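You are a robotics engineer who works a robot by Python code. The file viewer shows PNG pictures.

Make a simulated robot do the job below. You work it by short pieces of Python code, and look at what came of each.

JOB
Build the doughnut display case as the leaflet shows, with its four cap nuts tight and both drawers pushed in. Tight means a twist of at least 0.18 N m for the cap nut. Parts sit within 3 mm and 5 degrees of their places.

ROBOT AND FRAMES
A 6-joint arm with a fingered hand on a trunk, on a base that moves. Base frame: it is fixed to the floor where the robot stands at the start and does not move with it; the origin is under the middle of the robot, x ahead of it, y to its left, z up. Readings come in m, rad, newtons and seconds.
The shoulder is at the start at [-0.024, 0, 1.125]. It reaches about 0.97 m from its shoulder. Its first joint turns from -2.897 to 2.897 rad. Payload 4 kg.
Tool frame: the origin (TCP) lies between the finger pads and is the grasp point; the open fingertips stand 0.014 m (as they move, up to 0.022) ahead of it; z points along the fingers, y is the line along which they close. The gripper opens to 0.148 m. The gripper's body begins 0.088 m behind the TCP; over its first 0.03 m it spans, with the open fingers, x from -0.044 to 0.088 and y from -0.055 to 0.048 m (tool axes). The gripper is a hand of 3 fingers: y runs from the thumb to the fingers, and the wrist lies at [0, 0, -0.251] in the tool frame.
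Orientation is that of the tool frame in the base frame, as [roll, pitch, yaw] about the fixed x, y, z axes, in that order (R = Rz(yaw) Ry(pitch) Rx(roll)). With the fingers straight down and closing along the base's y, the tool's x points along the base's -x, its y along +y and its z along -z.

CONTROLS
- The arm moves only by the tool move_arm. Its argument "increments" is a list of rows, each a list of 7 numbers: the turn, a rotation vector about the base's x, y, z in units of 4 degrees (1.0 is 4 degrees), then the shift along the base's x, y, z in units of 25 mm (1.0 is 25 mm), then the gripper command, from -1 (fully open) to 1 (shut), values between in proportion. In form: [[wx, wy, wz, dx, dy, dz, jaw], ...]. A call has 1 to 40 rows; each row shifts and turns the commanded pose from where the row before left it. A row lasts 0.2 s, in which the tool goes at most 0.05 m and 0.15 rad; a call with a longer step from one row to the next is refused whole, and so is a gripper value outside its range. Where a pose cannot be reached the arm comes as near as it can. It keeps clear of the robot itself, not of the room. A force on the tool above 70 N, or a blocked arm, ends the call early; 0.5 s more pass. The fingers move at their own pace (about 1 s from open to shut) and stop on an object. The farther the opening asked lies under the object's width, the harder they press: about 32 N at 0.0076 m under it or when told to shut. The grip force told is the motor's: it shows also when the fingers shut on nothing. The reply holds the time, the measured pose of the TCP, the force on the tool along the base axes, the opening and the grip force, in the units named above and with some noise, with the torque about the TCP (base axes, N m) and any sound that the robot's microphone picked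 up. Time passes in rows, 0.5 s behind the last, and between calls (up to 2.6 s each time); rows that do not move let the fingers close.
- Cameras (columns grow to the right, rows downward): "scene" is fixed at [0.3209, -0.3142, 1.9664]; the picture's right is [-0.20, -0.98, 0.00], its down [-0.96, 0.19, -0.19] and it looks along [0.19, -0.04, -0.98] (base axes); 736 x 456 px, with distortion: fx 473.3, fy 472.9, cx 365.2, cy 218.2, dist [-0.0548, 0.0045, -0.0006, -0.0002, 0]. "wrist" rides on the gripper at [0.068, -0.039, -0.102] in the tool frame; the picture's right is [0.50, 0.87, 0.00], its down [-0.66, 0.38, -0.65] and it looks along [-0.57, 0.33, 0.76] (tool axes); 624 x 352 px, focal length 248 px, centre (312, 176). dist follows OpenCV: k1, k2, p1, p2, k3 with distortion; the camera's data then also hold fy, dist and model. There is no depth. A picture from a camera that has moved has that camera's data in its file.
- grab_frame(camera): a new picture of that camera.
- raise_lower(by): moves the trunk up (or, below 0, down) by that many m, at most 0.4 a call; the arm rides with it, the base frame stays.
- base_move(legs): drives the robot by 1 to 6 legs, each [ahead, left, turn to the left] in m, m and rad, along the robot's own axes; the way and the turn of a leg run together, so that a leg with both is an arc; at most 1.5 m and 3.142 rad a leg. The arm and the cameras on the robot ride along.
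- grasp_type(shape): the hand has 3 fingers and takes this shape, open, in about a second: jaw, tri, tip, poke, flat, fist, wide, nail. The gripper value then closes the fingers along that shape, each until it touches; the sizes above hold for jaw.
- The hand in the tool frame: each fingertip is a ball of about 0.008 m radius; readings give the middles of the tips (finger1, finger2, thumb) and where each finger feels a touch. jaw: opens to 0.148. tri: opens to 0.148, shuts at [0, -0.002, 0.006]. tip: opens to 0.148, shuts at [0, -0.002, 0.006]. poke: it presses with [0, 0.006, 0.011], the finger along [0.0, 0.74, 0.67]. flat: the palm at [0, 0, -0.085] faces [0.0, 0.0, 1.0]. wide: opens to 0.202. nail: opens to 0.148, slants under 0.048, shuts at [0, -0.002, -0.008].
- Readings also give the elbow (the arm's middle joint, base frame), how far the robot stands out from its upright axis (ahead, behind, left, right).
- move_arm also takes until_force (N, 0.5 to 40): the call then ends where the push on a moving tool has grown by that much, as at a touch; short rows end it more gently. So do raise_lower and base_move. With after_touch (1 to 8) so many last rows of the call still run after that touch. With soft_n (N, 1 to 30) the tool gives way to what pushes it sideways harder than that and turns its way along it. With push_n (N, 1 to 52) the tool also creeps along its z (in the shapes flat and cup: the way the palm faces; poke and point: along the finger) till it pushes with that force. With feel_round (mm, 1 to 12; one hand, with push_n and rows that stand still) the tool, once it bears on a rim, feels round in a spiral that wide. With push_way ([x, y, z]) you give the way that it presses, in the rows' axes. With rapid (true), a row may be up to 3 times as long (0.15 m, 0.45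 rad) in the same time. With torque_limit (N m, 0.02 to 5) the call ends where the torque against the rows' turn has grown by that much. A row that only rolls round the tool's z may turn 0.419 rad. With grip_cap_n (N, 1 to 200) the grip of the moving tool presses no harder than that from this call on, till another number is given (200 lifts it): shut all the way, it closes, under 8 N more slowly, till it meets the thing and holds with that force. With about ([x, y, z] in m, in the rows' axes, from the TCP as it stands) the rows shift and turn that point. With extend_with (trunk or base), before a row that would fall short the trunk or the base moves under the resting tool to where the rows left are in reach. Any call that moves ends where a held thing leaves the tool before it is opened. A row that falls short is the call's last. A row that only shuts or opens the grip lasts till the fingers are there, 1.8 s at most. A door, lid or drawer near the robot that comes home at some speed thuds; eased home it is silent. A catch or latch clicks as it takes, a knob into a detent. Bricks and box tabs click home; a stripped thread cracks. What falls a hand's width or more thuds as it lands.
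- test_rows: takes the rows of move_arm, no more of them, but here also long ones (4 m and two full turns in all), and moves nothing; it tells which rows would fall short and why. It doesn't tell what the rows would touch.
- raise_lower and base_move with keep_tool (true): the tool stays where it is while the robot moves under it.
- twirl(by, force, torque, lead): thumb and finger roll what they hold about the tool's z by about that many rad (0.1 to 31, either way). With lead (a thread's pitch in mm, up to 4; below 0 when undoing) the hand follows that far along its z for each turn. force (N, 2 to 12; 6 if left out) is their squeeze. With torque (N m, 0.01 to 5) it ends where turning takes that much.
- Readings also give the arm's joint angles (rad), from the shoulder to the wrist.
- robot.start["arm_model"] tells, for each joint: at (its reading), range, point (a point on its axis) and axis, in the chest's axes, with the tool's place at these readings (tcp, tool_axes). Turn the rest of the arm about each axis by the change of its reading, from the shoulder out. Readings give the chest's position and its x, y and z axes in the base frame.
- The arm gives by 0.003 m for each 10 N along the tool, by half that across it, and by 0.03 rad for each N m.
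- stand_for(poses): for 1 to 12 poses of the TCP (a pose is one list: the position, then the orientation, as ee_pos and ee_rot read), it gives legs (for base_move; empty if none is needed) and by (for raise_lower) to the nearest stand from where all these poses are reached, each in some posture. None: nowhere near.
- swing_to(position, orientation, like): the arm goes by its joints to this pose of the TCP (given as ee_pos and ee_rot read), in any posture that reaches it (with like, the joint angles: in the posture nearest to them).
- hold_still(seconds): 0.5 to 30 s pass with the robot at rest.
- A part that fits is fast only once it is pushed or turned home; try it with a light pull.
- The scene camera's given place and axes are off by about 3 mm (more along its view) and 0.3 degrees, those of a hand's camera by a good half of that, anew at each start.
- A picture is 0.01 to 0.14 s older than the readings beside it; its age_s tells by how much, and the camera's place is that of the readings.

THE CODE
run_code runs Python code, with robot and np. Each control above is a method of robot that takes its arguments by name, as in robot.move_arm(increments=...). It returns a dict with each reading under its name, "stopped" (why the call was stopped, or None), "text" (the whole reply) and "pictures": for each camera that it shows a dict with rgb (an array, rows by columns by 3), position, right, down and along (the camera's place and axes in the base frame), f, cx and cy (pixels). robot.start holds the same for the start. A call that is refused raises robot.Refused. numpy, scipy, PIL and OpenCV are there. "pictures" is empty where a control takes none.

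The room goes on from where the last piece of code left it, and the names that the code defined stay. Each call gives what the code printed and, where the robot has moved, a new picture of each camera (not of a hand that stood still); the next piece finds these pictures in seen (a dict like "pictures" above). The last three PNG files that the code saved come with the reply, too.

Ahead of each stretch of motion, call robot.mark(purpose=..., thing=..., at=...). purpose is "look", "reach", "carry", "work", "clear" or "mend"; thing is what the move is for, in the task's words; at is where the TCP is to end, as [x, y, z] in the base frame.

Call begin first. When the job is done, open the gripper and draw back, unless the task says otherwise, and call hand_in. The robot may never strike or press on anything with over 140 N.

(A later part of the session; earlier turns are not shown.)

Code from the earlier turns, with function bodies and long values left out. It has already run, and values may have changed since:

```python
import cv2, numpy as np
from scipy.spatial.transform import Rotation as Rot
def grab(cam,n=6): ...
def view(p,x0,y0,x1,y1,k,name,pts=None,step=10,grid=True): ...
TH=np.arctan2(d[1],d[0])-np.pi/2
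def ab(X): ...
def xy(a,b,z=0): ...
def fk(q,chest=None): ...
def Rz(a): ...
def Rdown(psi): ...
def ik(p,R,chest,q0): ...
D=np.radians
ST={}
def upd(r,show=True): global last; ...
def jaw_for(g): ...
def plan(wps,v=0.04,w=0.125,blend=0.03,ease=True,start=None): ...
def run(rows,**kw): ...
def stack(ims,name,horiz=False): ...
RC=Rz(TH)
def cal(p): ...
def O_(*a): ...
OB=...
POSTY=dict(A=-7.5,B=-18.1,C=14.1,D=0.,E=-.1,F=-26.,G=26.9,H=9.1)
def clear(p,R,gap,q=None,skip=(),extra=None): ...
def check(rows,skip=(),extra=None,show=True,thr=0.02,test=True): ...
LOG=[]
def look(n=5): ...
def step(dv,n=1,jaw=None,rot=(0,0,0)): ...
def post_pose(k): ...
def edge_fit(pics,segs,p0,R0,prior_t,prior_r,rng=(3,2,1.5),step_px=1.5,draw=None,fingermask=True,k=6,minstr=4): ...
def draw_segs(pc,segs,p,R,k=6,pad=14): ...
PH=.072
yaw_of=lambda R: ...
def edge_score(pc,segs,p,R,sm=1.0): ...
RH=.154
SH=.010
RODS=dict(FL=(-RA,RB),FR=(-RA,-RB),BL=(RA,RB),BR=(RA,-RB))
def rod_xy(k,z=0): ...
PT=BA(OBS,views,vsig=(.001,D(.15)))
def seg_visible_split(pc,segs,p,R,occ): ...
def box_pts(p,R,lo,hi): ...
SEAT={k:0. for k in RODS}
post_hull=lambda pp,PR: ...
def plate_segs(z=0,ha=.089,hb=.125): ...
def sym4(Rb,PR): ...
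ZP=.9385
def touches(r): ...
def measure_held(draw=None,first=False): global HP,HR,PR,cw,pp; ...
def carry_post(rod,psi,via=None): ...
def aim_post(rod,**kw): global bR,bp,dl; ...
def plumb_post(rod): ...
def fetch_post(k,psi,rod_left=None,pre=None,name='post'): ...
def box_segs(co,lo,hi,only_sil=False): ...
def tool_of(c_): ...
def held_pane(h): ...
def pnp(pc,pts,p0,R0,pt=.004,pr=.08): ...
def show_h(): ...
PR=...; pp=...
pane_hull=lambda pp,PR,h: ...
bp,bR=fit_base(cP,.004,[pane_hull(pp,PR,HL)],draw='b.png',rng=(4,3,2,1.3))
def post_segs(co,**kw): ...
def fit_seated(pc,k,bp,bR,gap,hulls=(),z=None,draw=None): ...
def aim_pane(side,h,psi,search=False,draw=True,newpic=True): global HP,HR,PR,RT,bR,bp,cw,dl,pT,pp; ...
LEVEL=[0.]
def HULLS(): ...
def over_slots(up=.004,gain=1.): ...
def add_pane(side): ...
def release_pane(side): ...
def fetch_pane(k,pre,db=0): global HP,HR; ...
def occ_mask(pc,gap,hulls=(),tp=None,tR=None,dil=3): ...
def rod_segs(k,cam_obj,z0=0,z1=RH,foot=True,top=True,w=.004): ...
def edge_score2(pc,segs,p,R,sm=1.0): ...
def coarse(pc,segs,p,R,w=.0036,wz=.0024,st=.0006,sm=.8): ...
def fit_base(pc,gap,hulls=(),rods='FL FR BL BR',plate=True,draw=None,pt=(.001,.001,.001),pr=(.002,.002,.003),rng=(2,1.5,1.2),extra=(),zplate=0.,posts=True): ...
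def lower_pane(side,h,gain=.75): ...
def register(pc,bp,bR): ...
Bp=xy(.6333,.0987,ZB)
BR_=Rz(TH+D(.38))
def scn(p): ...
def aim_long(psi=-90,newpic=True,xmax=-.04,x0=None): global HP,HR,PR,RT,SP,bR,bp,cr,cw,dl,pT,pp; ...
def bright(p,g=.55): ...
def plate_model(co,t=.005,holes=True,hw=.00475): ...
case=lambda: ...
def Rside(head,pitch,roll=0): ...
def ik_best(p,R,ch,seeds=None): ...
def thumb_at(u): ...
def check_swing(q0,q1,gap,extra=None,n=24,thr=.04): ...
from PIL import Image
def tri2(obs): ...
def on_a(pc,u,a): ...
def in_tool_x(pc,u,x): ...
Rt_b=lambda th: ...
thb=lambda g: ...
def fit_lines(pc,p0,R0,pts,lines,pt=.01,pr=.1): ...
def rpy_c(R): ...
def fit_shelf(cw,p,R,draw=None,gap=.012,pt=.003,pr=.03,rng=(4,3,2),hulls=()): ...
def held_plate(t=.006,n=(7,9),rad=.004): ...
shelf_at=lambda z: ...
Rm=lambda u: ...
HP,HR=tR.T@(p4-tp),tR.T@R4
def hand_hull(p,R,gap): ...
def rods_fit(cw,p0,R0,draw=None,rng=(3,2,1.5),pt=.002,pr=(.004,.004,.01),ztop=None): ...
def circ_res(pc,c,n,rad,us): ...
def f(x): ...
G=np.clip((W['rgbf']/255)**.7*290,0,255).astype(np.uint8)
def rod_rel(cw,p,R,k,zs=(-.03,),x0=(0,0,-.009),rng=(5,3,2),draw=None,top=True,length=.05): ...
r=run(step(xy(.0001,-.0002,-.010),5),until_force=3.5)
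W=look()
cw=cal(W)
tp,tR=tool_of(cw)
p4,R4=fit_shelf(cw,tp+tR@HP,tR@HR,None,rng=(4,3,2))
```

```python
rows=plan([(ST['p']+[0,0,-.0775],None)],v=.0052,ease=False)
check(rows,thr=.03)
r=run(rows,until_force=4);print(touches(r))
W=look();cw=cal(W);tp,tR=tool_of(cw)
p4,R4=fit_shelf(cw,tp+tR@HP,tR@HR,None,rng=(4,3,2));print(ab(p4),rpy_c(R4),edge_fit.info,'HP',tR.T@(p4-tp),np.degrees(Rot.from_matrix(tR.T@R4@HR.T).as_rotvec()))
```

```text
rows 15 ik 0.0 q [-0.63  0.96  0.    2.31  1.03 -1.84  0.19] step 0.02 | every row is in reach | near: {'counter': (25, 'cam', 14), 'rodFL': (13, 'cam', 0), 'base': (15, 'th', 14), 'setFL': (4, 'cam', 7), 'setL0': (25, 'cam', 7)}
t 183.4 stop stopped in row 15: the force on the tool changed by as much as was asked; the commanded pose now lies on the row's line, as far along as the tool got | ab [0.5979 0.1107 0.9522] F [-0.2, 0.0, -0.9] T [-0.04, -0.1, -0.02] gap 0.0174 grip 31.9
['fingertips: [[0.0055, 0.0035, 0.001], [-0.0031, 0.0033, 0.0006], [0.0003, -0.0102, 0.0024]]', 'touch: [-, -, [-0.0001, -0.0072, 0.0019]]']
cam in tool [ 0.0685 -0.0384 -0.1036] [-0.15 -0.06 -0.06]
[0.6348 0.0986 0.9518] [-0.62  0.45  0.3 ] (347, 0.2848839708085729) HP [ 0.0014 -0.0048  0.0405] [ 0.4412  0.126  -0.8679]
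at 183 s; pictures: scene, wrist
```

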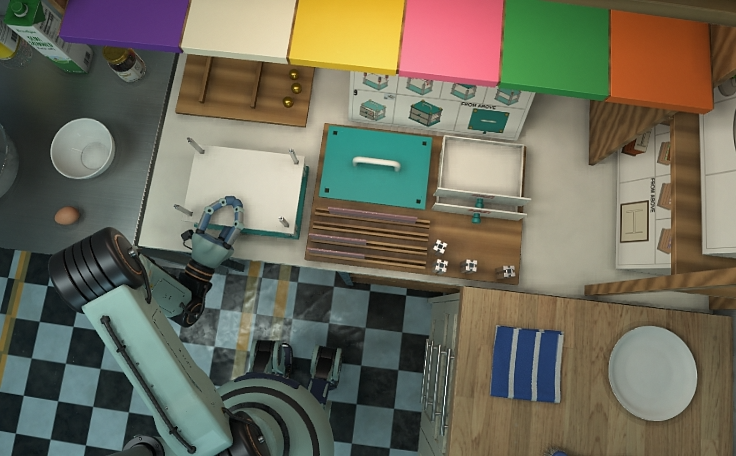

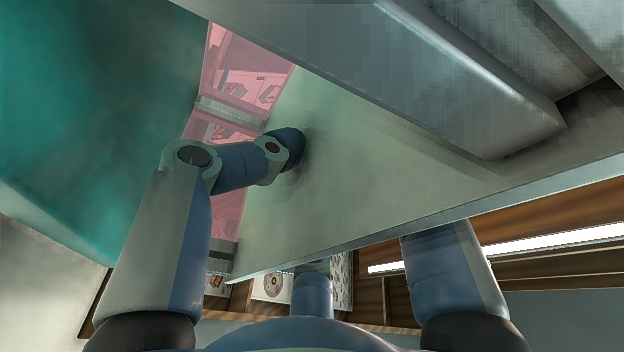

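```python
OB['shelf']=O_((*ab(Bp)[:2],.947),(.089,.125,.003),D(yaw_of(BR_)))
p0=ST['p'];R0_=ST['R']
Ra=Rside(D(-30),D(22))
wps=[(p0+xy(-.012,0,0),R0_,jaw_for(.040)),(p0+xy(-.082,-.005,.0),R0_),(xy(.49,.06,1.01),Rside(D(-26),D(10))),(xy(.50,-.03,1.09),Ra)]
rows=plan(wps,v=.03,w=.1,blend=.02)
check(rows,thr=.03);qa=check.q.copy()
P=post_pose('H');psi=POSTY['H']+90*round((-81-POSTY['H'])/90);RH1=Rdown(D(psi));pB=xy(P[0],P[1],ZP+.07)+RH1@np.array([0,.003,0])
qB,e=ik(pB,RH1,ST['ch'],np.array([.9,.8,0,1.15,.1,1.07,-1.1]));print(qB.round(2),e,ZP)
check_swing(qa,qB,.04,thr=.08)
for u in np.linspace(0,1,9): print(ab(fk(qa+(qB-qa)*u,ST['ch'])[0]))
```

```text
rows 12 ik 0.0535 q [-0.53 -0.06  0.    2.57  1.53 -1.06 -0.68] step 0.19 | would fall short: row 5, 6, 7, 8, 9, 10, 11, 12 (row 5: joint 3 at its end (1 is at the shoulder); short by 0.011 m and 0.035 rad; the last pose is in reach with the trunk moved by -0.15 m; with extend_with the robot looks for a place from which the rows are in reach) | near: {'counter': (20, 'th', 0), 'rodFL': (18, 'f1', 0), 'base': (8, 'th', 0), 'setFL': (12, 'cam', 0), 'shelf': (7, 'f2', 0)}
[ 0.95  0.76  0.    1.1   0.12  1.21 -1.13] 4.707479605736799e-11 0.9385
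swing near {'handle': (72, 'th', np.float64(0.7)), 'drawers': (73, 'th', np.float64(0.83)), 'dfronts': (48, 'th', np.float64(0.83)), 'knobs': (77, 'th', np.float64(0.87)), 'rodFR': (22, 'th', np.float64(0.09)), 'rodBR': (6, 'th', np.float64(0.3)), 'postE': (67, 'th', np.float64(0.96)), 'postH': (53, 'th', np.float64(0.96)), 'dfront2': (22, 'th', np.float64(0.83)), 'knob2': (53, 'th', np.float64(0.87))} mid [ 0.7817 -0.1145  1.0563]
[ 0.5263 -0.0151  1.1004]
[0.6155 0.     1.088 ]
[ 0.694  -0.0108  1.0797]
[ 0.7521 -0.0494  1.0702]
[ 0.7817 -0.1145  1.0563]
[ 0.7763 -0.2022  1.0382]
[ 0.7313 -0.3046  1.0199]
[ 0.6459 -0.4096  1.0079]
[ 0.5243 -0.5017  1.0085]
at 183 s; pictures: scene, wrist
```

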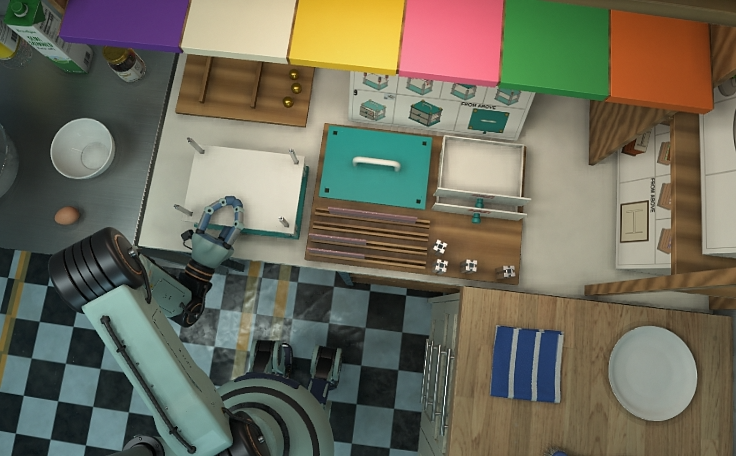

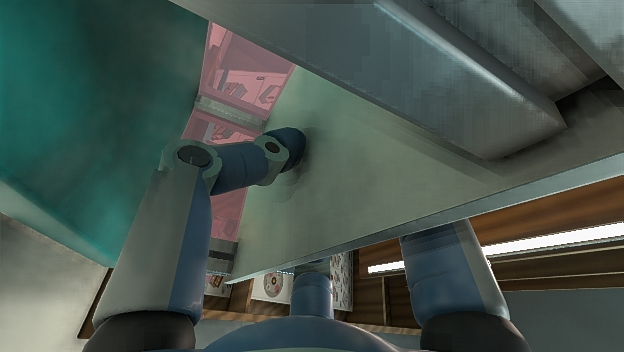

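```python
def swing_eval(q0,q1,gap,extra=None,n=14):
    m=9;P=[]
    for u in np.linspace(0,1,n):
        q=q0+(q1-q0)*u;p,R,_=fk(q,ST['ch']);P.append(p)
        if 0<u: m=min(m,min(v[0] for v in clear(p,R,gap,q,(),extra).values()))
    P=np.array(P);d=P[-1]-P[0];t=np.clip((P-P[0])@d/(d@d),0,1)
    return m,np.linalg.norm(P-P[0]-t[:,None]*d,axis=1).max(),min(P[0,2],P[-1,2])-P[:,2].min(),np.linalg.norm(np.diff(P,axis=0),axis=1).sum()
res=[]
for (a_,b_,z_,h_,pi_) in[(.52,.13,1.06,-30,0),(.53,.13,1.09,-35,5),(.55,.12,1.11,-30,10),(.56,.10,1.12,-35,15),(.58,.10,1.12,-25,20)]:
    qa,e=ik(xy(a_,b_,z_),Rside(D(h_),D(pi_)),ST['ch'],np.array([-.7,.5,0,2.4,1.1,-1.6,0]))
    if e>1e-4 or qa[3]>2.53: print('no',a_,b_,z_,qa.round(2));continue
    for (a2,b2,z2) in[(.52,-.2,1.08),(.52,-.3,1.08),(.52,-.40,1.07),(.52,-.5,1.06),(.48,-.3,1.1),(.48,-.4,1.1)]:
        qb,e=ik(xy(a2,b2,z2),RH1,ST['ch'],np.array([.6,.5,0,1.3,.1,1.2,-.9]))
        if e<1e-4: print((a_,b_,z_,h_,pi_),(a2,b2,z2),qa[3].round(2),np.round(swing_eval(qa,qb,.04),3))
```

```text
(0.52, 0.13, 1.06, -30, 0) (0.52, -0.2, 1.08) 2.46 [-0.022  0.196  0.091  0.576]
(0.52, 0.13, 1.06, -30, 0) (0.52, -0.3, 1.08) 2.46 [-0.015  0.233  0.103  0.702]
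(0.52, 0.13, 1.06, -30, 0) (0.52, -0.4, 1.07) 2.46 [-0.014  0.275  0.119  0.844]
(0.52, 0.13, 1.06, -30, 0) (0.52, -0.5, 1.06) 2.46 [-0.015  0.331  0.135  1.018]
(0.52, 0.13, 1.06, -30, 0) (0.48, -0.3, 1.1) 2.46 [-0.018  0.229  0.095  0.702]
(0.52, 0.13, 1.06, -30, 0) (0.48, -0.4, 1.1) 2.46 [-0.013  0.274  0.109  0.849]
(0.53, 0.13, 1.09, -35, 5) (0.52, -0.2, 1.08) 2.39 [-0.003  0.195  0.06   0.575]
(0.53, 0.13, 1.09, -35, 5) (0.52, -0.3, 1.08) 2.39 [0.    0.232 0.07  0.701]
(0.53, 0.13, 1.09, -35, 5) (0.52, -0.4, 1.07) 2.39 [-0.008  0.275  0.073  0.845]
(0.53, 0.13, 1.09, -35, 5) (0.52, -0.5, 1.06) 2.39 [-0.012  0.331  0.074  1.02 ]
(0.53, 0.13, 1.09, -35, 5) (0.48, -0.3, 1.1) 2.39 [-0.008  0.228  0.072  0.701]
(0.53, 0.13, 1.09, -35, 5) (0.48, -0.4, 1.1) 2.39 [0.004 0.273 0.083 0.848]
(0.55, 0.12, 1.11, -30, 10) (0.52, -0.2, 1.08) 2.44 [0.003 0.168 0.036 0.531]
(0.55, 0.12, 1.11, -30, 10) (0.52, -0.3, 1.08) 2.44 [0.001 0.205 0.043 0.656]
(0.55, 0.12, 1.11, -30, 10) (0.52, -0.4, 1.07) 2.44 [0.007 0.247 0.044 0.799]
(0.55, 0.12, 1.11, -30, 10) (0.52, -0.5, 1.06) 2.44 [0.016 0.303 0.043 0.972]
(0.55, 0.12, 1.11, -30, 10) (0.48, -0.3, 1.1) 2.44 [-0.01   0.2    0.052  0.655]
(0.55, 0.12, 1.11, -30, 10) (0.48, -0.4, 1.1) 2.44 [-0.005  0.245  0.059  0.801]
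(0.56, 0.1, 1.12, -35, 15) (0.52, -0.2, 1.08) 2.38 [0.021 0.162 0.021 0.517]
(0.56, 0.1, 1.12, -35, 15) (0.52, -0.3, 1.08) 2.38 [-0.002  0.199  0.025  0.639]
(0.56, 0.1, 1.12, -35, 15) (0.52, -0.4, 1.07) 2.38 [0.003 0.242 0.025 0.78 ]
(0.56, 0.1, 1.12, -35, 15) (0.52, -0.5, 1.06) 2.38 [0.036 0.297 0.023 0.952]
(0.56, 0.1, 1.12, -35, 15) (0.48, -0.3, 1.1) 2.38 [0.007 0.194 0.031 0.637]
(0.56, 0.1, 1.12, -35, 15) (0.48, -0.4, 1.1) 2.38 [0.004 0.238 0.035 0.781]
(0.58, 0.1, 1.12, -25, 20) (0.52, -0.2, 1.08) 2.44 [0.026 0.126 0.018 0.466]
(0.58, 0.1, 1.12, -25, 20) (0.52, -0.3, 1.08) 2.44 [0.001 0.163 0.021 0.587]
(0.58, 0.1, 1.12, -25, 20) (0.52, -0.4, 1.07) 2.44 [0.004 0.205 0.02  0.726]
(0.58, 0.1, 1.12, -25, 20) (0.52, -0.5, 1.06) 2.44 [0.027 0.26  0.017 0.894]
(0.58, 0.1, 1.12, -25, 20) (0.48, -0.3, 1.1) 2.44 [0.016 0.159 0.027 0.586]
(0.58, 0.1, 1.12, -25, 20) (0.48, -0.4, 1.1) 2.44 [0.016 0.202 0.03  0.726]
at 183 s; pictures: none, as the robot has not moved
```

```python
for (a_,b_,z_,h_,pi_) in[(.58,.08,1.13,-28,30),(.58,.06,1.15,-28,32),(.57,.05,1.14,-35,38),(.58,.08,1.16,-25,25)]:
    qa,e=ik(xy(a_,b_,z_),Rside(D(h_),D(pi_)),ST['ch'],np.array([-.7,.5,0,2.4,1.1,-1.6,0]))
    if e>1e-4 or qa[3]>2.53: print('no',a_,b_,z_,qa.round(2));continue
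    for (a2,b2,z2) in[(.52,-.25,1.12),(.52,-.33,1.11),(.52,-.42,1.08),(.52,-.5,1.04)]:
        qb,e=ik(xy(a2,b2,z2),RH1,ST['ch'],np.array([.6,.5,0,1.3,.1,1.2,-.9]))
        if e<1e-4: print((a_,b_,z_,h_,pi_),(a2,b2,z2),qa.round(2),np.round(swing_eval(qa,qb,.04,n=24),3))
```

```text
(0.58, 0.08, 1.13, -28, 30) (0.52, -0.25, 1.12) [-0.63 -0.04  0.    2.37  1.57 -0.96 -0.83] [0.057 0.145 0.012 0.528]
(0.58, 0.08, 1.13, -28, 30) (0.52, -0.33, 1.11) [-0.63 -0.04  0.    2.37  1.57 -0.96 -0.83] [0.058 0.177 0.011 0.627]
(0.58, 0.08, 1.13, -28, 30) (0.52, -0.42, 1.08) [-0.63 -0.04  0.    2.37  1.57 -0.96 -0.83] [0.054 0.215 0.006 0.751]
(0.58, 0.08, 1.13, -28, 30) (0.52, -0.5, 1.04) [-0.63 -0.04  0.    2.37  1.57 -0.96 -0.83] [0.045 0.256 0.002 0.88 ]
(0.58, 0.06, 1.15, -28, 32) (0.52, -0.25, 1.12) [-0.57 -0.12  0.    2.36  1.64 -0.9  -0.98] [0.077 0.142 0.006 0.515]
(0.58, 0.06, 1.15, -28, 32) (0.52, -0.33, 1.11) [-0.57 -0.12  0.    2.36  1.64 -0.9  -0.98] [0.063 0.174 0.005 0.612]
(0.58, 0.06, 1.15, -28, 32) (0.52, -0.42, 1.08) [-0.57 -0.12  0.    2.36  1.64 -0.9  -0.98] [0.042 0.212 0.002 0.735]
(0.58, 0.06, 1.15, -28, 32) (0.52, -0.5, 1.04) [-0.57 -0.12  0.    2.36  1.64 -0.9  -0.98] [0.026 0.252 0.    0.865]
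(0.57, 0.05, 1.14, -35, 38) (0.52, -0.25, 1.12) [-0.55 -0.1   0.    2.3   1.84 -0.92 -1.07] [0.058 0.165 0.004 0.539]
(0.57, 0.05, 1.14, -35, 38) (0.52, -0.33, 1.11) [-0.55 -0.1   0.    2.3   1.84 -0.92 -1.07] [0.047 0.196 0.003 0.634]
(0.57, 0.05, 1.14, -35, 38) (0.52, -0.42, 1.08) [-0.55 -0.1   0.    2.3   1.84 -0.92 -1.07] [0.027 0.232 0.001 0.755]
(0.57, 0.05, 1.14, -35, 38) (0.52, -0.5, 1.04) [-0.55 -0.1   0.    2.3   1.84 -0.92 -1.07] [0.013 0.272 0.    0.884]
(0.58, 0.08, 1.16, -25, 25) (0.52, -0.25, 1.12) [-0.65 -0.09  0.    2.4   1.49 -1.   -0.83] [0.065 0.142 0.01  0.526]
(0.58, 0.08, 1.16, -25, 25) (0.52, -0.33, 1.11) [-0.65 -0.09  0.    2.4   1.49 -1.   -0.83] [0.068 0.174 0.009 0.625]
(0.58, 0.08, 1.16, -25, 25) (0.52, -0.42, 1.08) [-0.65 -0.09  0.    2.4   1.49 -1.   -0.83] [0.052 0.213 0.004 0.751]
(0.58, 0.08, 1.16, -25, 25) (0.52, -0.5, 1.04) [-0.65 -0.09  0.    2.4   1.49 -1.   -0.83] [0.037 0.254 0.001 0.881]
at 183 s; pictures: none, as the robot has not moved
```

```python
Ra=Rside(D(-27),D(28))
Rb=Rot.from_rotvec([0,0,D(-4)]).as_matrix()@R0_
wps=[(p0+xy(-.012,0,.001),R0_,jaw_for(.038)),(p0+xy(-.083,.010,.001),Rb),(xy(.515,.125,1.03),Rside(D(-30),D(2))),(xy(.58,.08,1.14),Ra)]
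rows=plan(wps,v=.03,w=.1,blend=.018)
rows=step([0,0,.0005],1,jaw=jaw_for(.034))+[[*x[:6],min(x[6],jaw_for(.034))] for x in rows];plan.poses=[(p0,R0_)]+plan.poses
if check(rows,thr=.03):
    robot.mark(purpose='clear',thing='shelf',at=list(xy(.58,.08,1.14)))
    r=run(rows);print(touches(r))
    SP=grab('scene',8)
```

```text
rows 13 ik 0.0 q [-0.64 -0.05  0.    2.38  1.54 -0.98 -0.82] step 0.19 | every row is in reach | near: {'counter': (20, 'th', 1), 'rodFL': (13, 'cam', 0), 'base': (8, 'th', 1), 'setFL': (5, 'cam', 0), 'setL0': (26, 'cam', 0), 'shelf': (6, 'f2', 0)}
t 187.1 stop None | ab [0.5816 0.0802 1.1407] F [0.1, 1.3, -0.1] T [0.0, -0.01, -0.01] gap 0.0377 grip 0.0
['fingertips: [[0.0227, 0.0127, 0.0065], [-0.023, 0.0125, 0.0056], [0.0004, -0.0269, 0.0061]]']
at 187 s; pictures: scene, wrist
```

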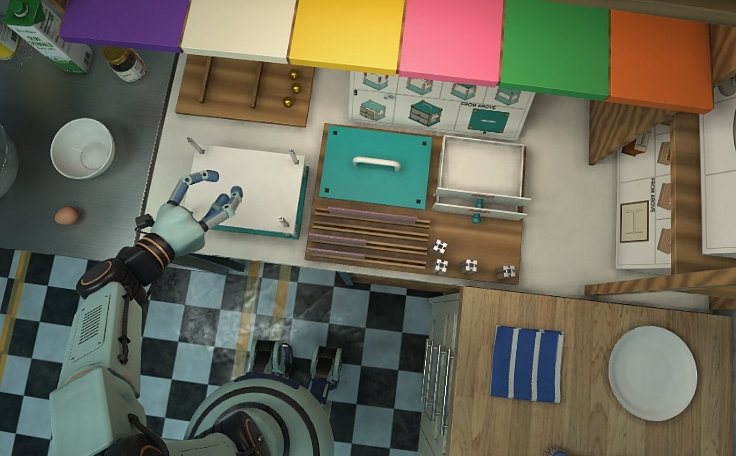

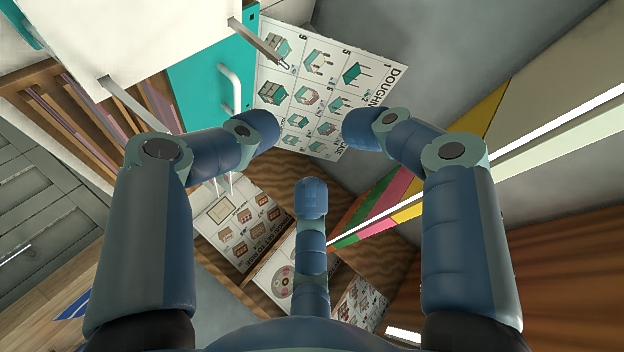

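```python
for k in SEAT: SEAT[k]=.078
LEVEL[0]=.078
pS=xy(.52,-.33,1.11);qb,e=ik(pS,RH1,ST['ch'],np.array([.6,.5,0,1.3,.1,1.2,-.9]))
m=check_swing(ST['q'],qb,.04,thr=.08)
if m>.04:
    robot.mark(purpose='reach',thing='next post',at=list(xy(P[0],P[1],ZP)))
    r=upd(robot.swing_to(position=list(pS),orientation=list(Rot.from_matrix(RH1).as_euler('xyz')),like=list(qb)));print(ST['q'],qb.round(2),touches(r))
    W=look();SP=grab('scene',8)
```

```text
swing near {'awning': (68, 'body', np.float64(0.52)), 'rodBR': (63, 'th', np.float64(0.52))} mid [ 0.7446 -0.0096  1.1326]
t 190.3 stop None | ab [ 0.5197 -0.3309  1.1106] F [0.0, -0.4, -0.1] T [0.04, 0.02, 0.01] gap 0.0377 grip 0.0
[ 0.766  0.295  0.     1.566  0.099  1.187 -0.937] [ 0.76  0.29  0.    1.57  0.1   1.19 -0.94] ['fingertips: [[0.0227, 0.0127, 0.0065], [-0.023, 0.0125, 0.0056], [0.0004, -0.0269, 0.0061]]']
cam in tool [ 0.0682 -0.0396 -0.1009] [-0.26 -0.04  0.  ]
at 190 s; pictures: scene, wrist
```

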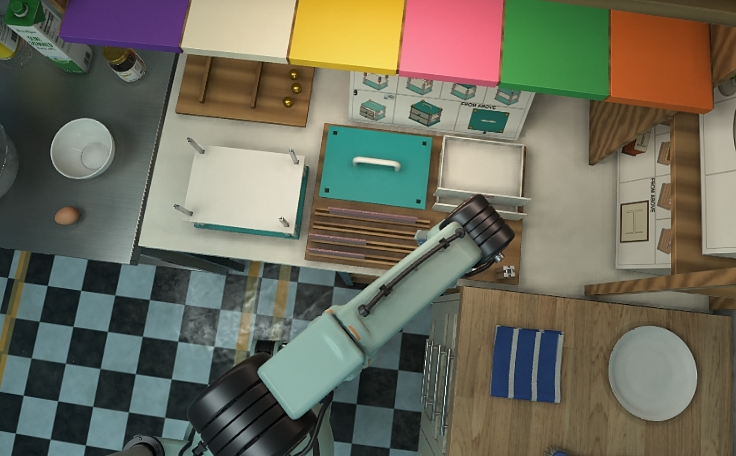

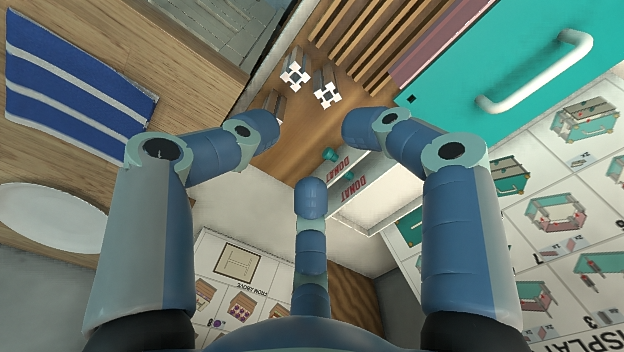

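```python
cw=cal(W)
for k in 'AB':
    P_=PT['post'+k];Rk=Rz(TH+D(POSTY[k]));co=Rk.T@(cw['position']-P_);S=[s_ for s_ in post_segs(co) if s_[0][2]==0 and s_[1][2]==0]
    q_,Q_=edge_fit([cw],S,np.array(P_),Rk,(.003,.003,.0005),(.001,.001,.05),rng=(2.5,2,1.5),fingermask=False);print(k,ab(P_),ab(q_),edge_fit.info)
cs=scn(SP);ps_=Bp+[0,0,.078];co=BR_.T@(cs['position']-ps_)
rh=[box_pts(rod_xy(k),BR_,(-.004,-.004,.078),(.004,.004,RH+SH)) for k in RODS]
segs=seg_visible_split(cs,plate_model(co,t=.006,holes=False),ps_,BR_,occ_mask(cs,None,rh,dil=1))
p5,R5=edge_fit([cs],segs,ps_,BR_,(.002,.002,.003),(.01,.01,.01),rng=(2,1.5),draw='a.png');print(ab(p5),rpy_c(R5),edge_fit.info)
```

```text
A [ 0.5162 -0.354   0.9396] [ 0.5156 -0.3543  0.9394] (63, 0.13183662318115105)
B [ 0.5574 -0.3474  0.9396] [ 0.5568 -0.3479  0.9393] (57, 0.15799498572896806)
[0.6343 0.0989 0.9474] [ 0.13 -0.35  0.34] (314, 0.1787326852972525)
at 190 s; pictures: a.png
```

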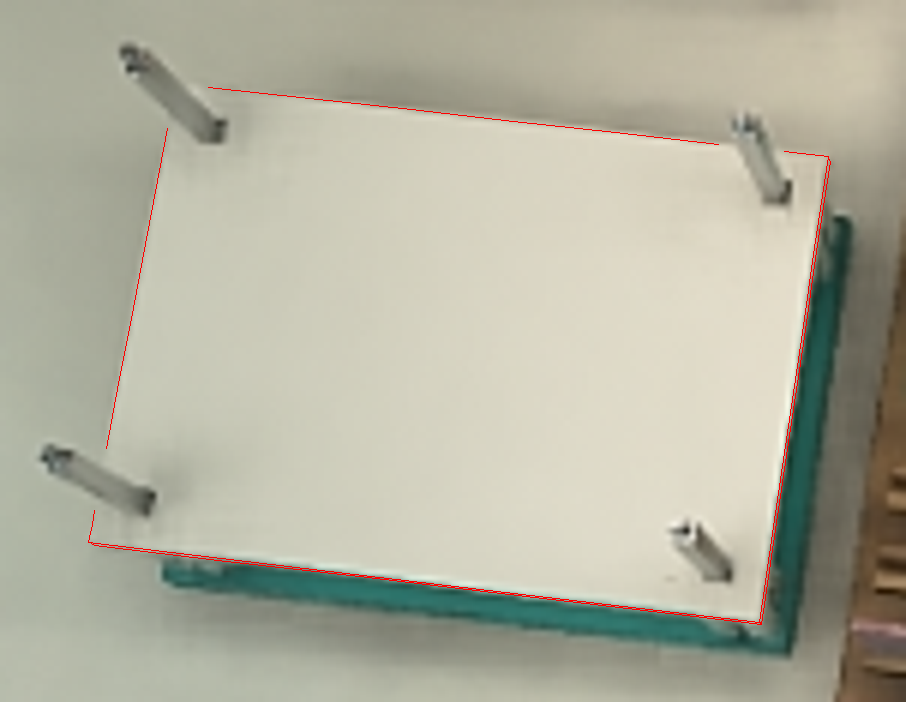

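```python
SHO=np.array([.0004,-.0004,0])
def fit_base(pc,gap,hulls=(),rods='FL FR BL BR',plate=True,draw=None,pt=(.001,.001,.001),pr=(.002,.002,.003),rng=(2,1.5,1.2),extra=(),zplate=.078,posts=True):
    co=BR_.T@(pc['position']-Bp);occ=occ_mask(pc,gap,hulls,dil=2);segs=list(extra)
    for k in rods.split(): segs+=rod_segs(k,co,z0=SEAT[k]+.001,foot=False)
    segs=seg_visible_split(pc,segs,Bp,BR_,occ)
    rh=[box_pts(rod_xy(k),BR_,(-.004,-.004,SEAT[k]),(.004,.004,RH+SH)) for k in RODS]
    if posts:
        occ3=occ_mask(pc,gap,list(hulls)+rh,dil=1)
        for k in rods.split():
            if SEAT[k]>zplate+.01:
                c=np.array([*RODS[k],SEAT[k]]);segs+=seg_visible_split(pc,[(A+c,B+c) for A,B in post_segs(co-c,hole=False) if A[2]==0 and B[2]==0],Bp,BR_,occ3)
    if plate:
        occ2=occ_mask(pc,gap,list(hulls)+rh+[box_pts(rod_xy(k),BR_,(-.012,-.012,zplate),(.012,.012,SEAT[k])) for k in RODS if SEAT[k]>zplate+.01])
        ps=[(s_[0]+SHO,s_[1]+SHO) for s_ in plate_segs(zplate) if (co-s_[0])@np.cross(s_[1]-s_[0],[0,0,1])<0]
        segs+=seg_visible_split(pc,ps,Bp,BR_,occ2)
    p0=coarse(pc,segs,Bp,BR_)
    return edge_fit([pc],segs,p0,BR_,pt,pr,rng=(2,1.5,1.2),draw=draw,fingermask=False)
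r=fetch_post('H',-81,pre=[])
if r is not None: measure_held(draw='a.png',first=True)
```

```text
rows 9 ik 0.0 q [ 0.94  0.83  0.    1.17  0.12  1.06 -1.13] step 0.09 | every row is in reach | near: {'table': (19, 'th', 8)}
t 194.0 stop None | ab [ 0.5236 -0.5002  0.9377] F [1.2, -0.6, 1.0] T [-0.03, -0.01, 0.03] gap 0.0228 grip 12.5
['fingertips: [[0.0175, 0.0096, 0.0056], [-0.0162, 0.0074, 0.0066], [0.0003, -0.0138, 0.0037]]', 'touch: [[0.0131, 0.0091, 0.0042], [-0.0104, 0.0076, 0.0063], [-0.0006, -0.0118, 0.0028]]']
cam in tool [ 0.0675 -0.0394 -0.1019] [-0.33  0.05 -0.  ]
in hand [ 1.0285 -1.4511 -2.9157] tilt [-0.18  2.5 ] yaw 1.1 (391, 0.2520374928132726)
at 194 s; pictures: scene, wrist, a.png
```

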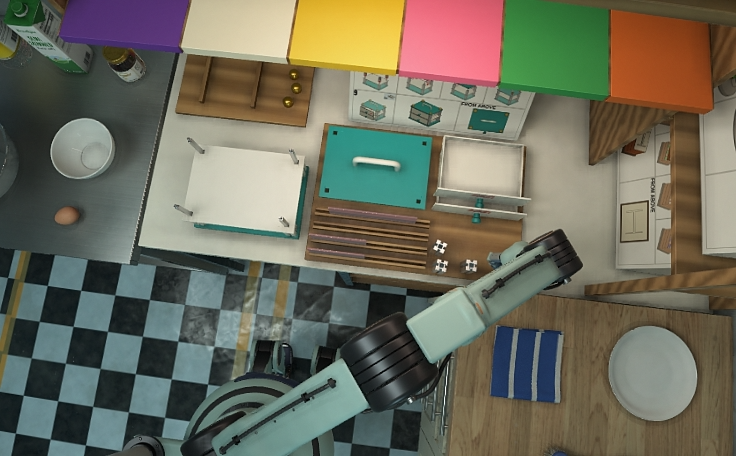

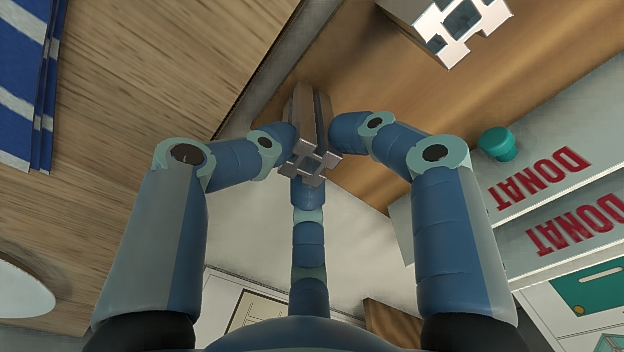

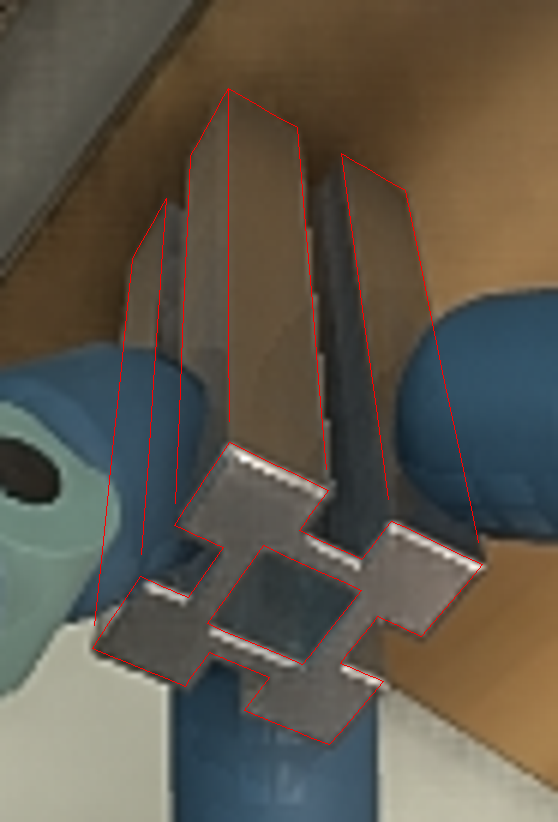

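```python
r=carry_post('FR',-90)
if r is not None: aim_post('FR')
```

```text
rows 18 ik 0.0 q [ 0.05  0.03  0.    1.89  0.01  1.05 -0.06] step 0.13 | every row is in reach | near: {'counter': (18, 'held', 0), 'rodFR': (4, 'held', 17)}
t 198.0 stop None | ab [ 0.564  -0.0112  1.1101] F [-0.2, 0.6, -0.9] T [0.0, 0.0, 0.02] gap 0.0212 grip 18.3
cam in tool [ 0.0676 -0.0379 -0.1019] [-0.17 -0.08 -0.04]
in hand [ 0.8286 -0.074  -3.0688] tilt [-2.26  2.96] yaw 1.5 (379, 0.26511944293323253)
base [0.6345 0.0986 0.8726] 0.26 [ 0.0001 -0.0014] (123, 0.08447673088429539) offset to go (a,b,z) mm [ -1.9231  -0.1318 -15.0596] post axis [ 0.0065 -0.0253] yaw 0.0
at 198 s; pictures: scene, wrist, a.png, b.png
```

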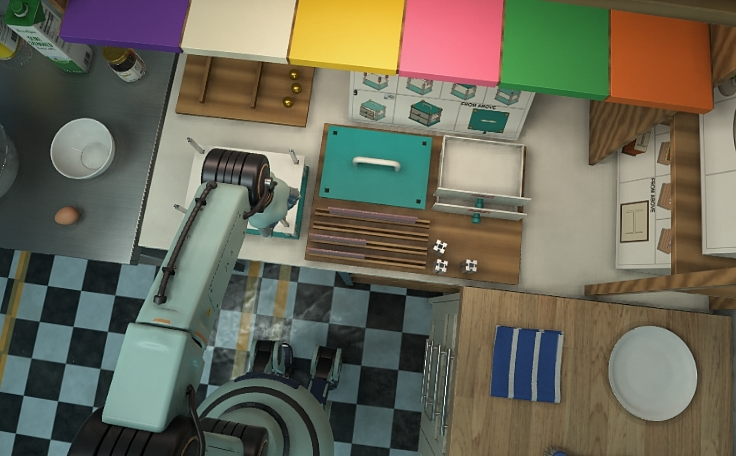

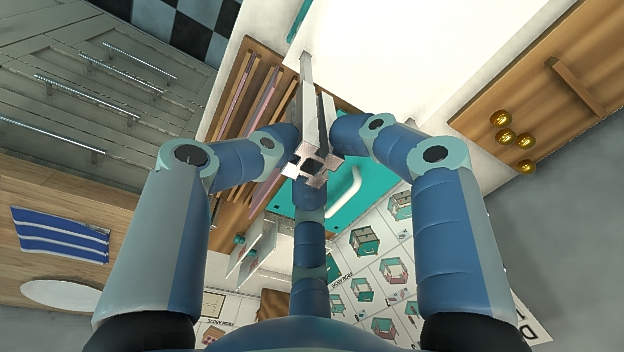

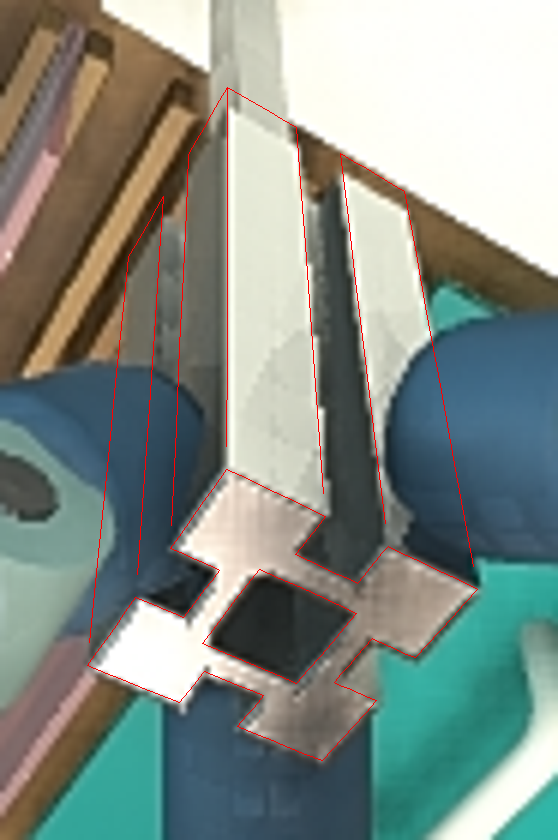

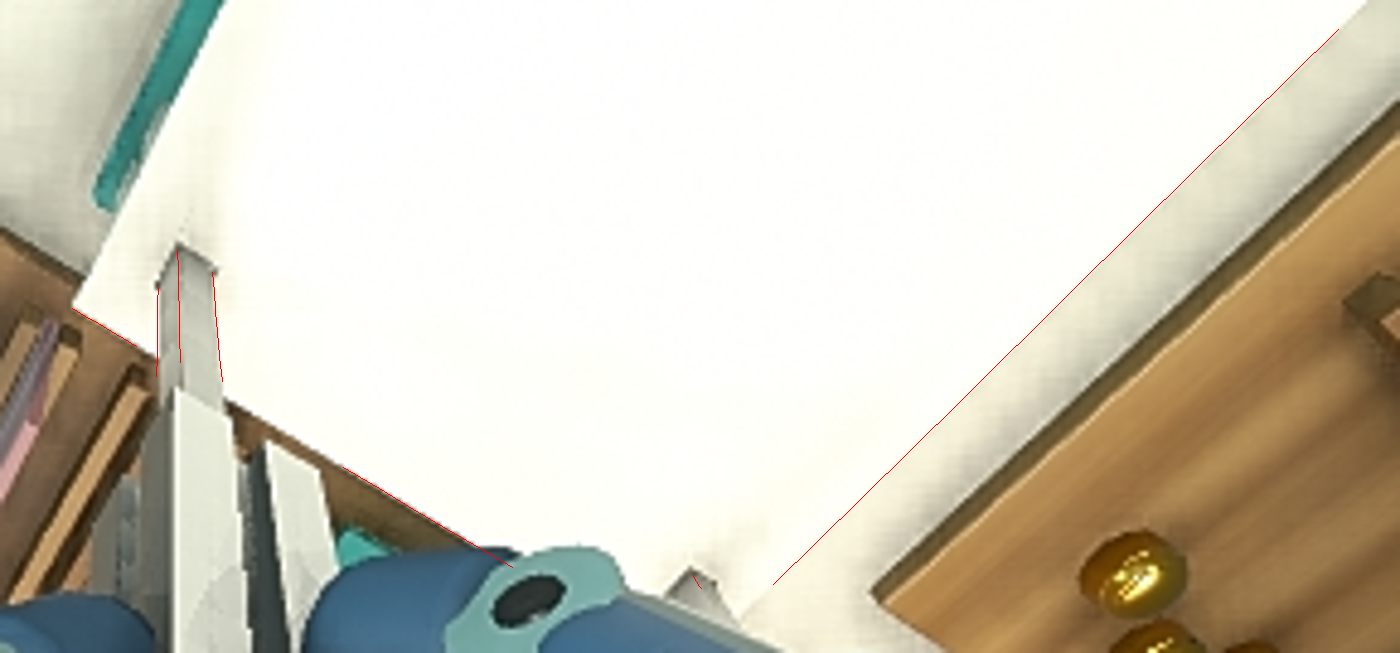

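```python
def fit_held_post(pc,p0,R0,draw=None,zs=.0005):
    co=R0.T@(pc['position']-p0);alls=post_segs(co);top=[s_ for s_ in alls if s_[0][2]==0 and s_[1][2]==0];low=[s_ for s_ in alls if s_[1][2]!=0]
    bot=[s_ for s_ in low if s_[0][2]!=0 and abs(s_[0][2]-s_[1][2])<1e-6]
    w=.008 if zs>.001 else .003;g=np.arange(-w,w+1e-4,.001)
    best=max(((edge_score(pc,top,p0+[dx,dy,0],Rz(y)@R0),dx,dy,y) for dx in g for dy in g for y in D(np.arange(-4,5,4))))
    p,R=edge_fit([pc],top,p0+[best[1],best[2],0],Rz(best[3])@R0,(.002,.002,zs),(.005,.005,.08),rng=(2,1.5))
    g=D(np.arange(-7.2,7.3,.6))
    def sc(x,y):
        Rr=Rot.from_rotvec([x,y,0]).as_matrix()@R;return edge_score(pc,low,p,Rr)+edge_score(pc,bot,p,Rr)
    best=max(((sc(x,y),x,y) for x in g for y in g))
    return edge_fit([pc],alls,p,Rot.from_rotvec([best[1],best[2],0]).as_matrix()@R,(.001,.001,zs),(.02,.02,.04),rng=(1.5,1.2),draw=draw)
aim_post('FR')
```

```text
cam in tool [ 0.0676 -0.0379 -0.1019] [-0.17 -0.08 -0.04]
in hand [ 0.6583 -0.0166 -2.8273] tilt [-0.83  2.08] yaw 1.3 (388, 0.17314844499133322)
base [0.6346 0.0985 0.8724] 0.27 [ 0.0003 -0.0015] (135, 0.094867681741914) offset to go (a,b,z) mm [ -2.9395   1.7149 -15.0229] post axis [-0.0096 -0.0008] yaw 0.11
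at 198 s; pictures: a.png, b.png
```

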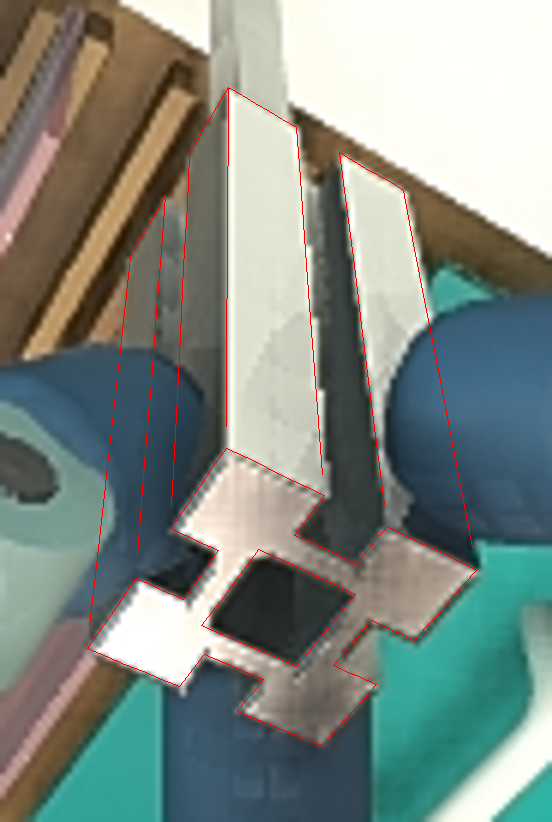

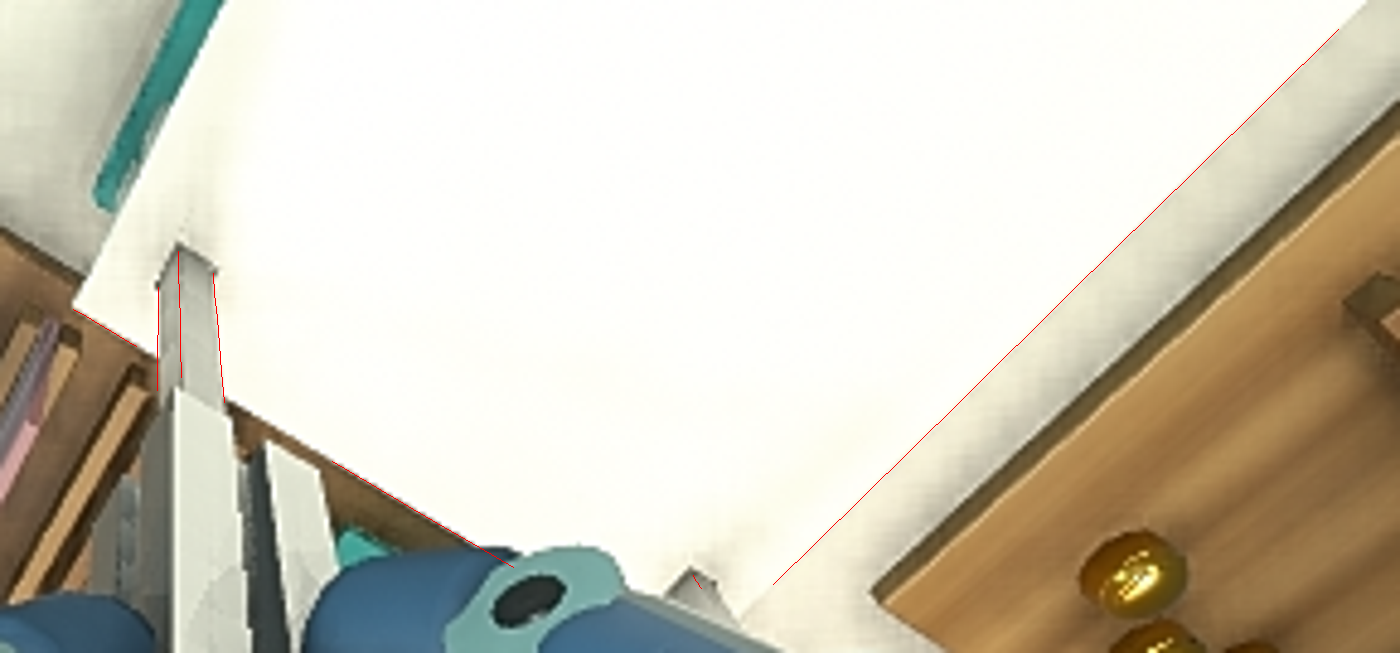

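```python
plumb_post('FR');aim_post('FR')
```

```text
t 198.6 stop None | ab [ 0.562  -0.0109  1.1103] F [0.7, -0.1, -0.6] T [0.0, 0.02, -0.02] gap 0.0213 grip 18.2
cam in tool [ 0.069  -0.0395 -0.1007] [-0.12 -0.07  0.04]
in hand [ 0.7303 -0.1527 -2.8643] tilt [-1.5   2.38] yaw 1.7 (382, 0.2531848184019307)
base [0.6325 0.0994 0.873 ] 0.23 [ 0.0015 -0.0009] (110, 0.08465342960725529) offset to go (a,b,z) mm [ -0.2932  -0.3945 -13.2241] post axis [ 0.0037 -0.0193] yaw 0.27
at 199 s; pictures: scene, wrist, a.png, b.png
```

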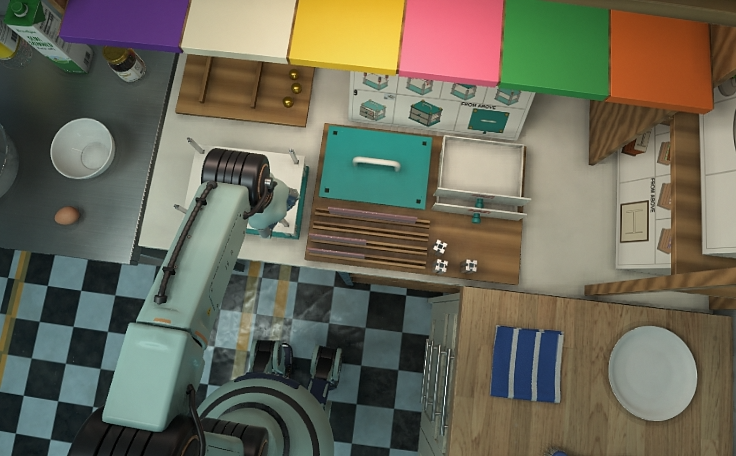

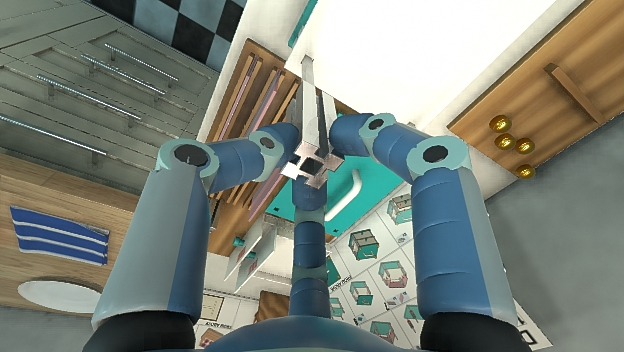

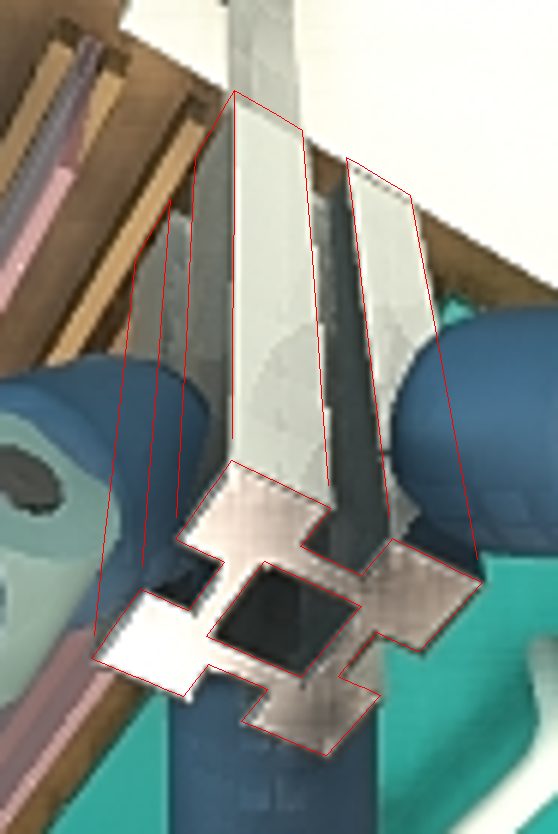

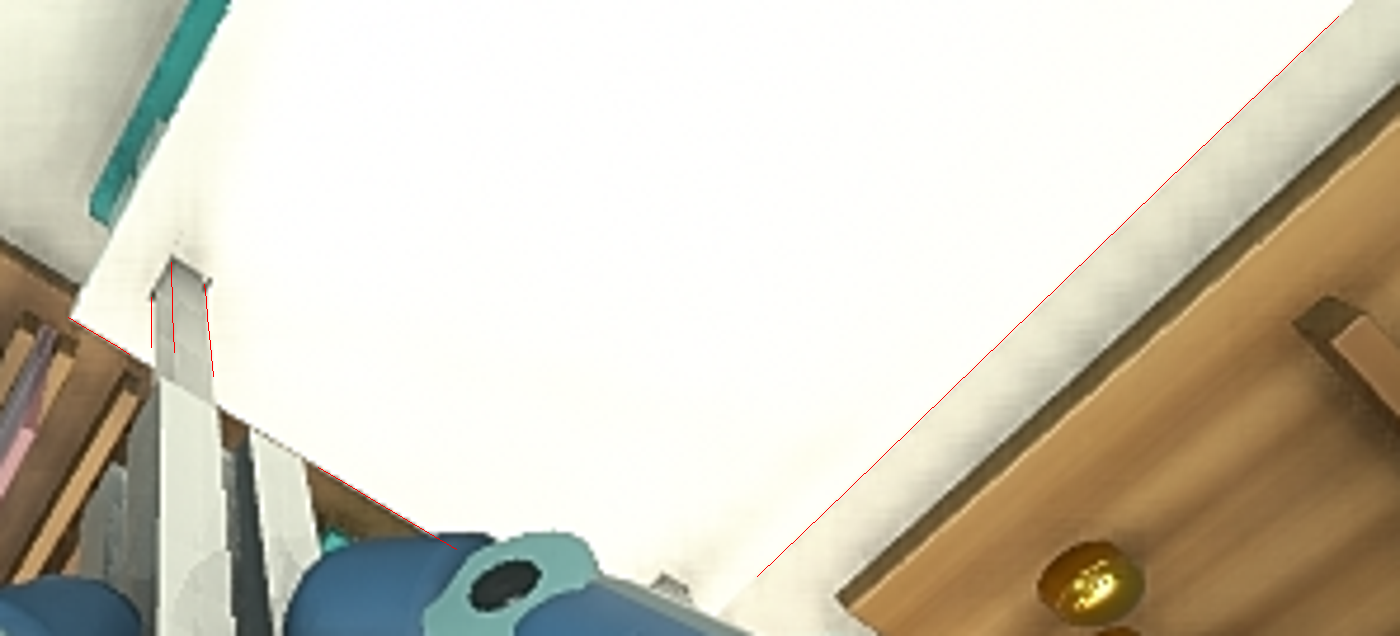

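```python
def refit_from(Wx):
    global HP,HR
    c_=cal(Wx);tp,tR=tool_of(c_);a_,b_=fit_held_post(c_,tp+tR@HP,tR@HR,zs=.0005);HP,HR=tR.T@(a_-tp),tR.T@b_;print('in hand',HP*1e3,np.degrees(HR[:2,2]).round(2),edge_fit.info)
def aim_keep(rod,new=True,**kw):
    global bp,bR,dl,pp,PR,cw
    if new: cw=cal(look())
    tp,tR=tool_of(cw);pp,PR=tp+tR@HP,tR@HR
    draw_segs(cw,post_segs(PR.T@(cw['position']-pp)),pp,PR).save('a.png')
    bp,bR=fit_base(cw,.026,[post_hull(pp,PR)],draw='b.png',**kw)
    tip=bp+bR@[*RODS[rod],RH];dl=tip-(pp-PR[:,2]*PH)
    print('base',ab(bp),round(yaw_of(bR),2),(bR[:,2]@RC)[:2],edge_fit.info,'offset to go (a,b,z) mm',dl@RC*1e3,'post axis',(PR[:,2]@RC)[:2],'yaw',round(yaw_of(sym4(PR,BR_)),2))
refit_from(LOG[-3]);aim_keep('FR',new=False)
```

```text
in hand [ 0.6362 -0.0017 -2.7927] [-0.84  2.07] (390, 0.17653363468393538)
base [0.6329 0.0992 0.8725] 0.22 [ 0.0002 -0.0012] (113, 0.08403430405222834) offset to go (a,b,z) mm [ -0.6882   0.3    -13.7395] post axis [-0.0019 -0.0079] yaw 0.6
at 199 s; pictures: a.png, b.png
```

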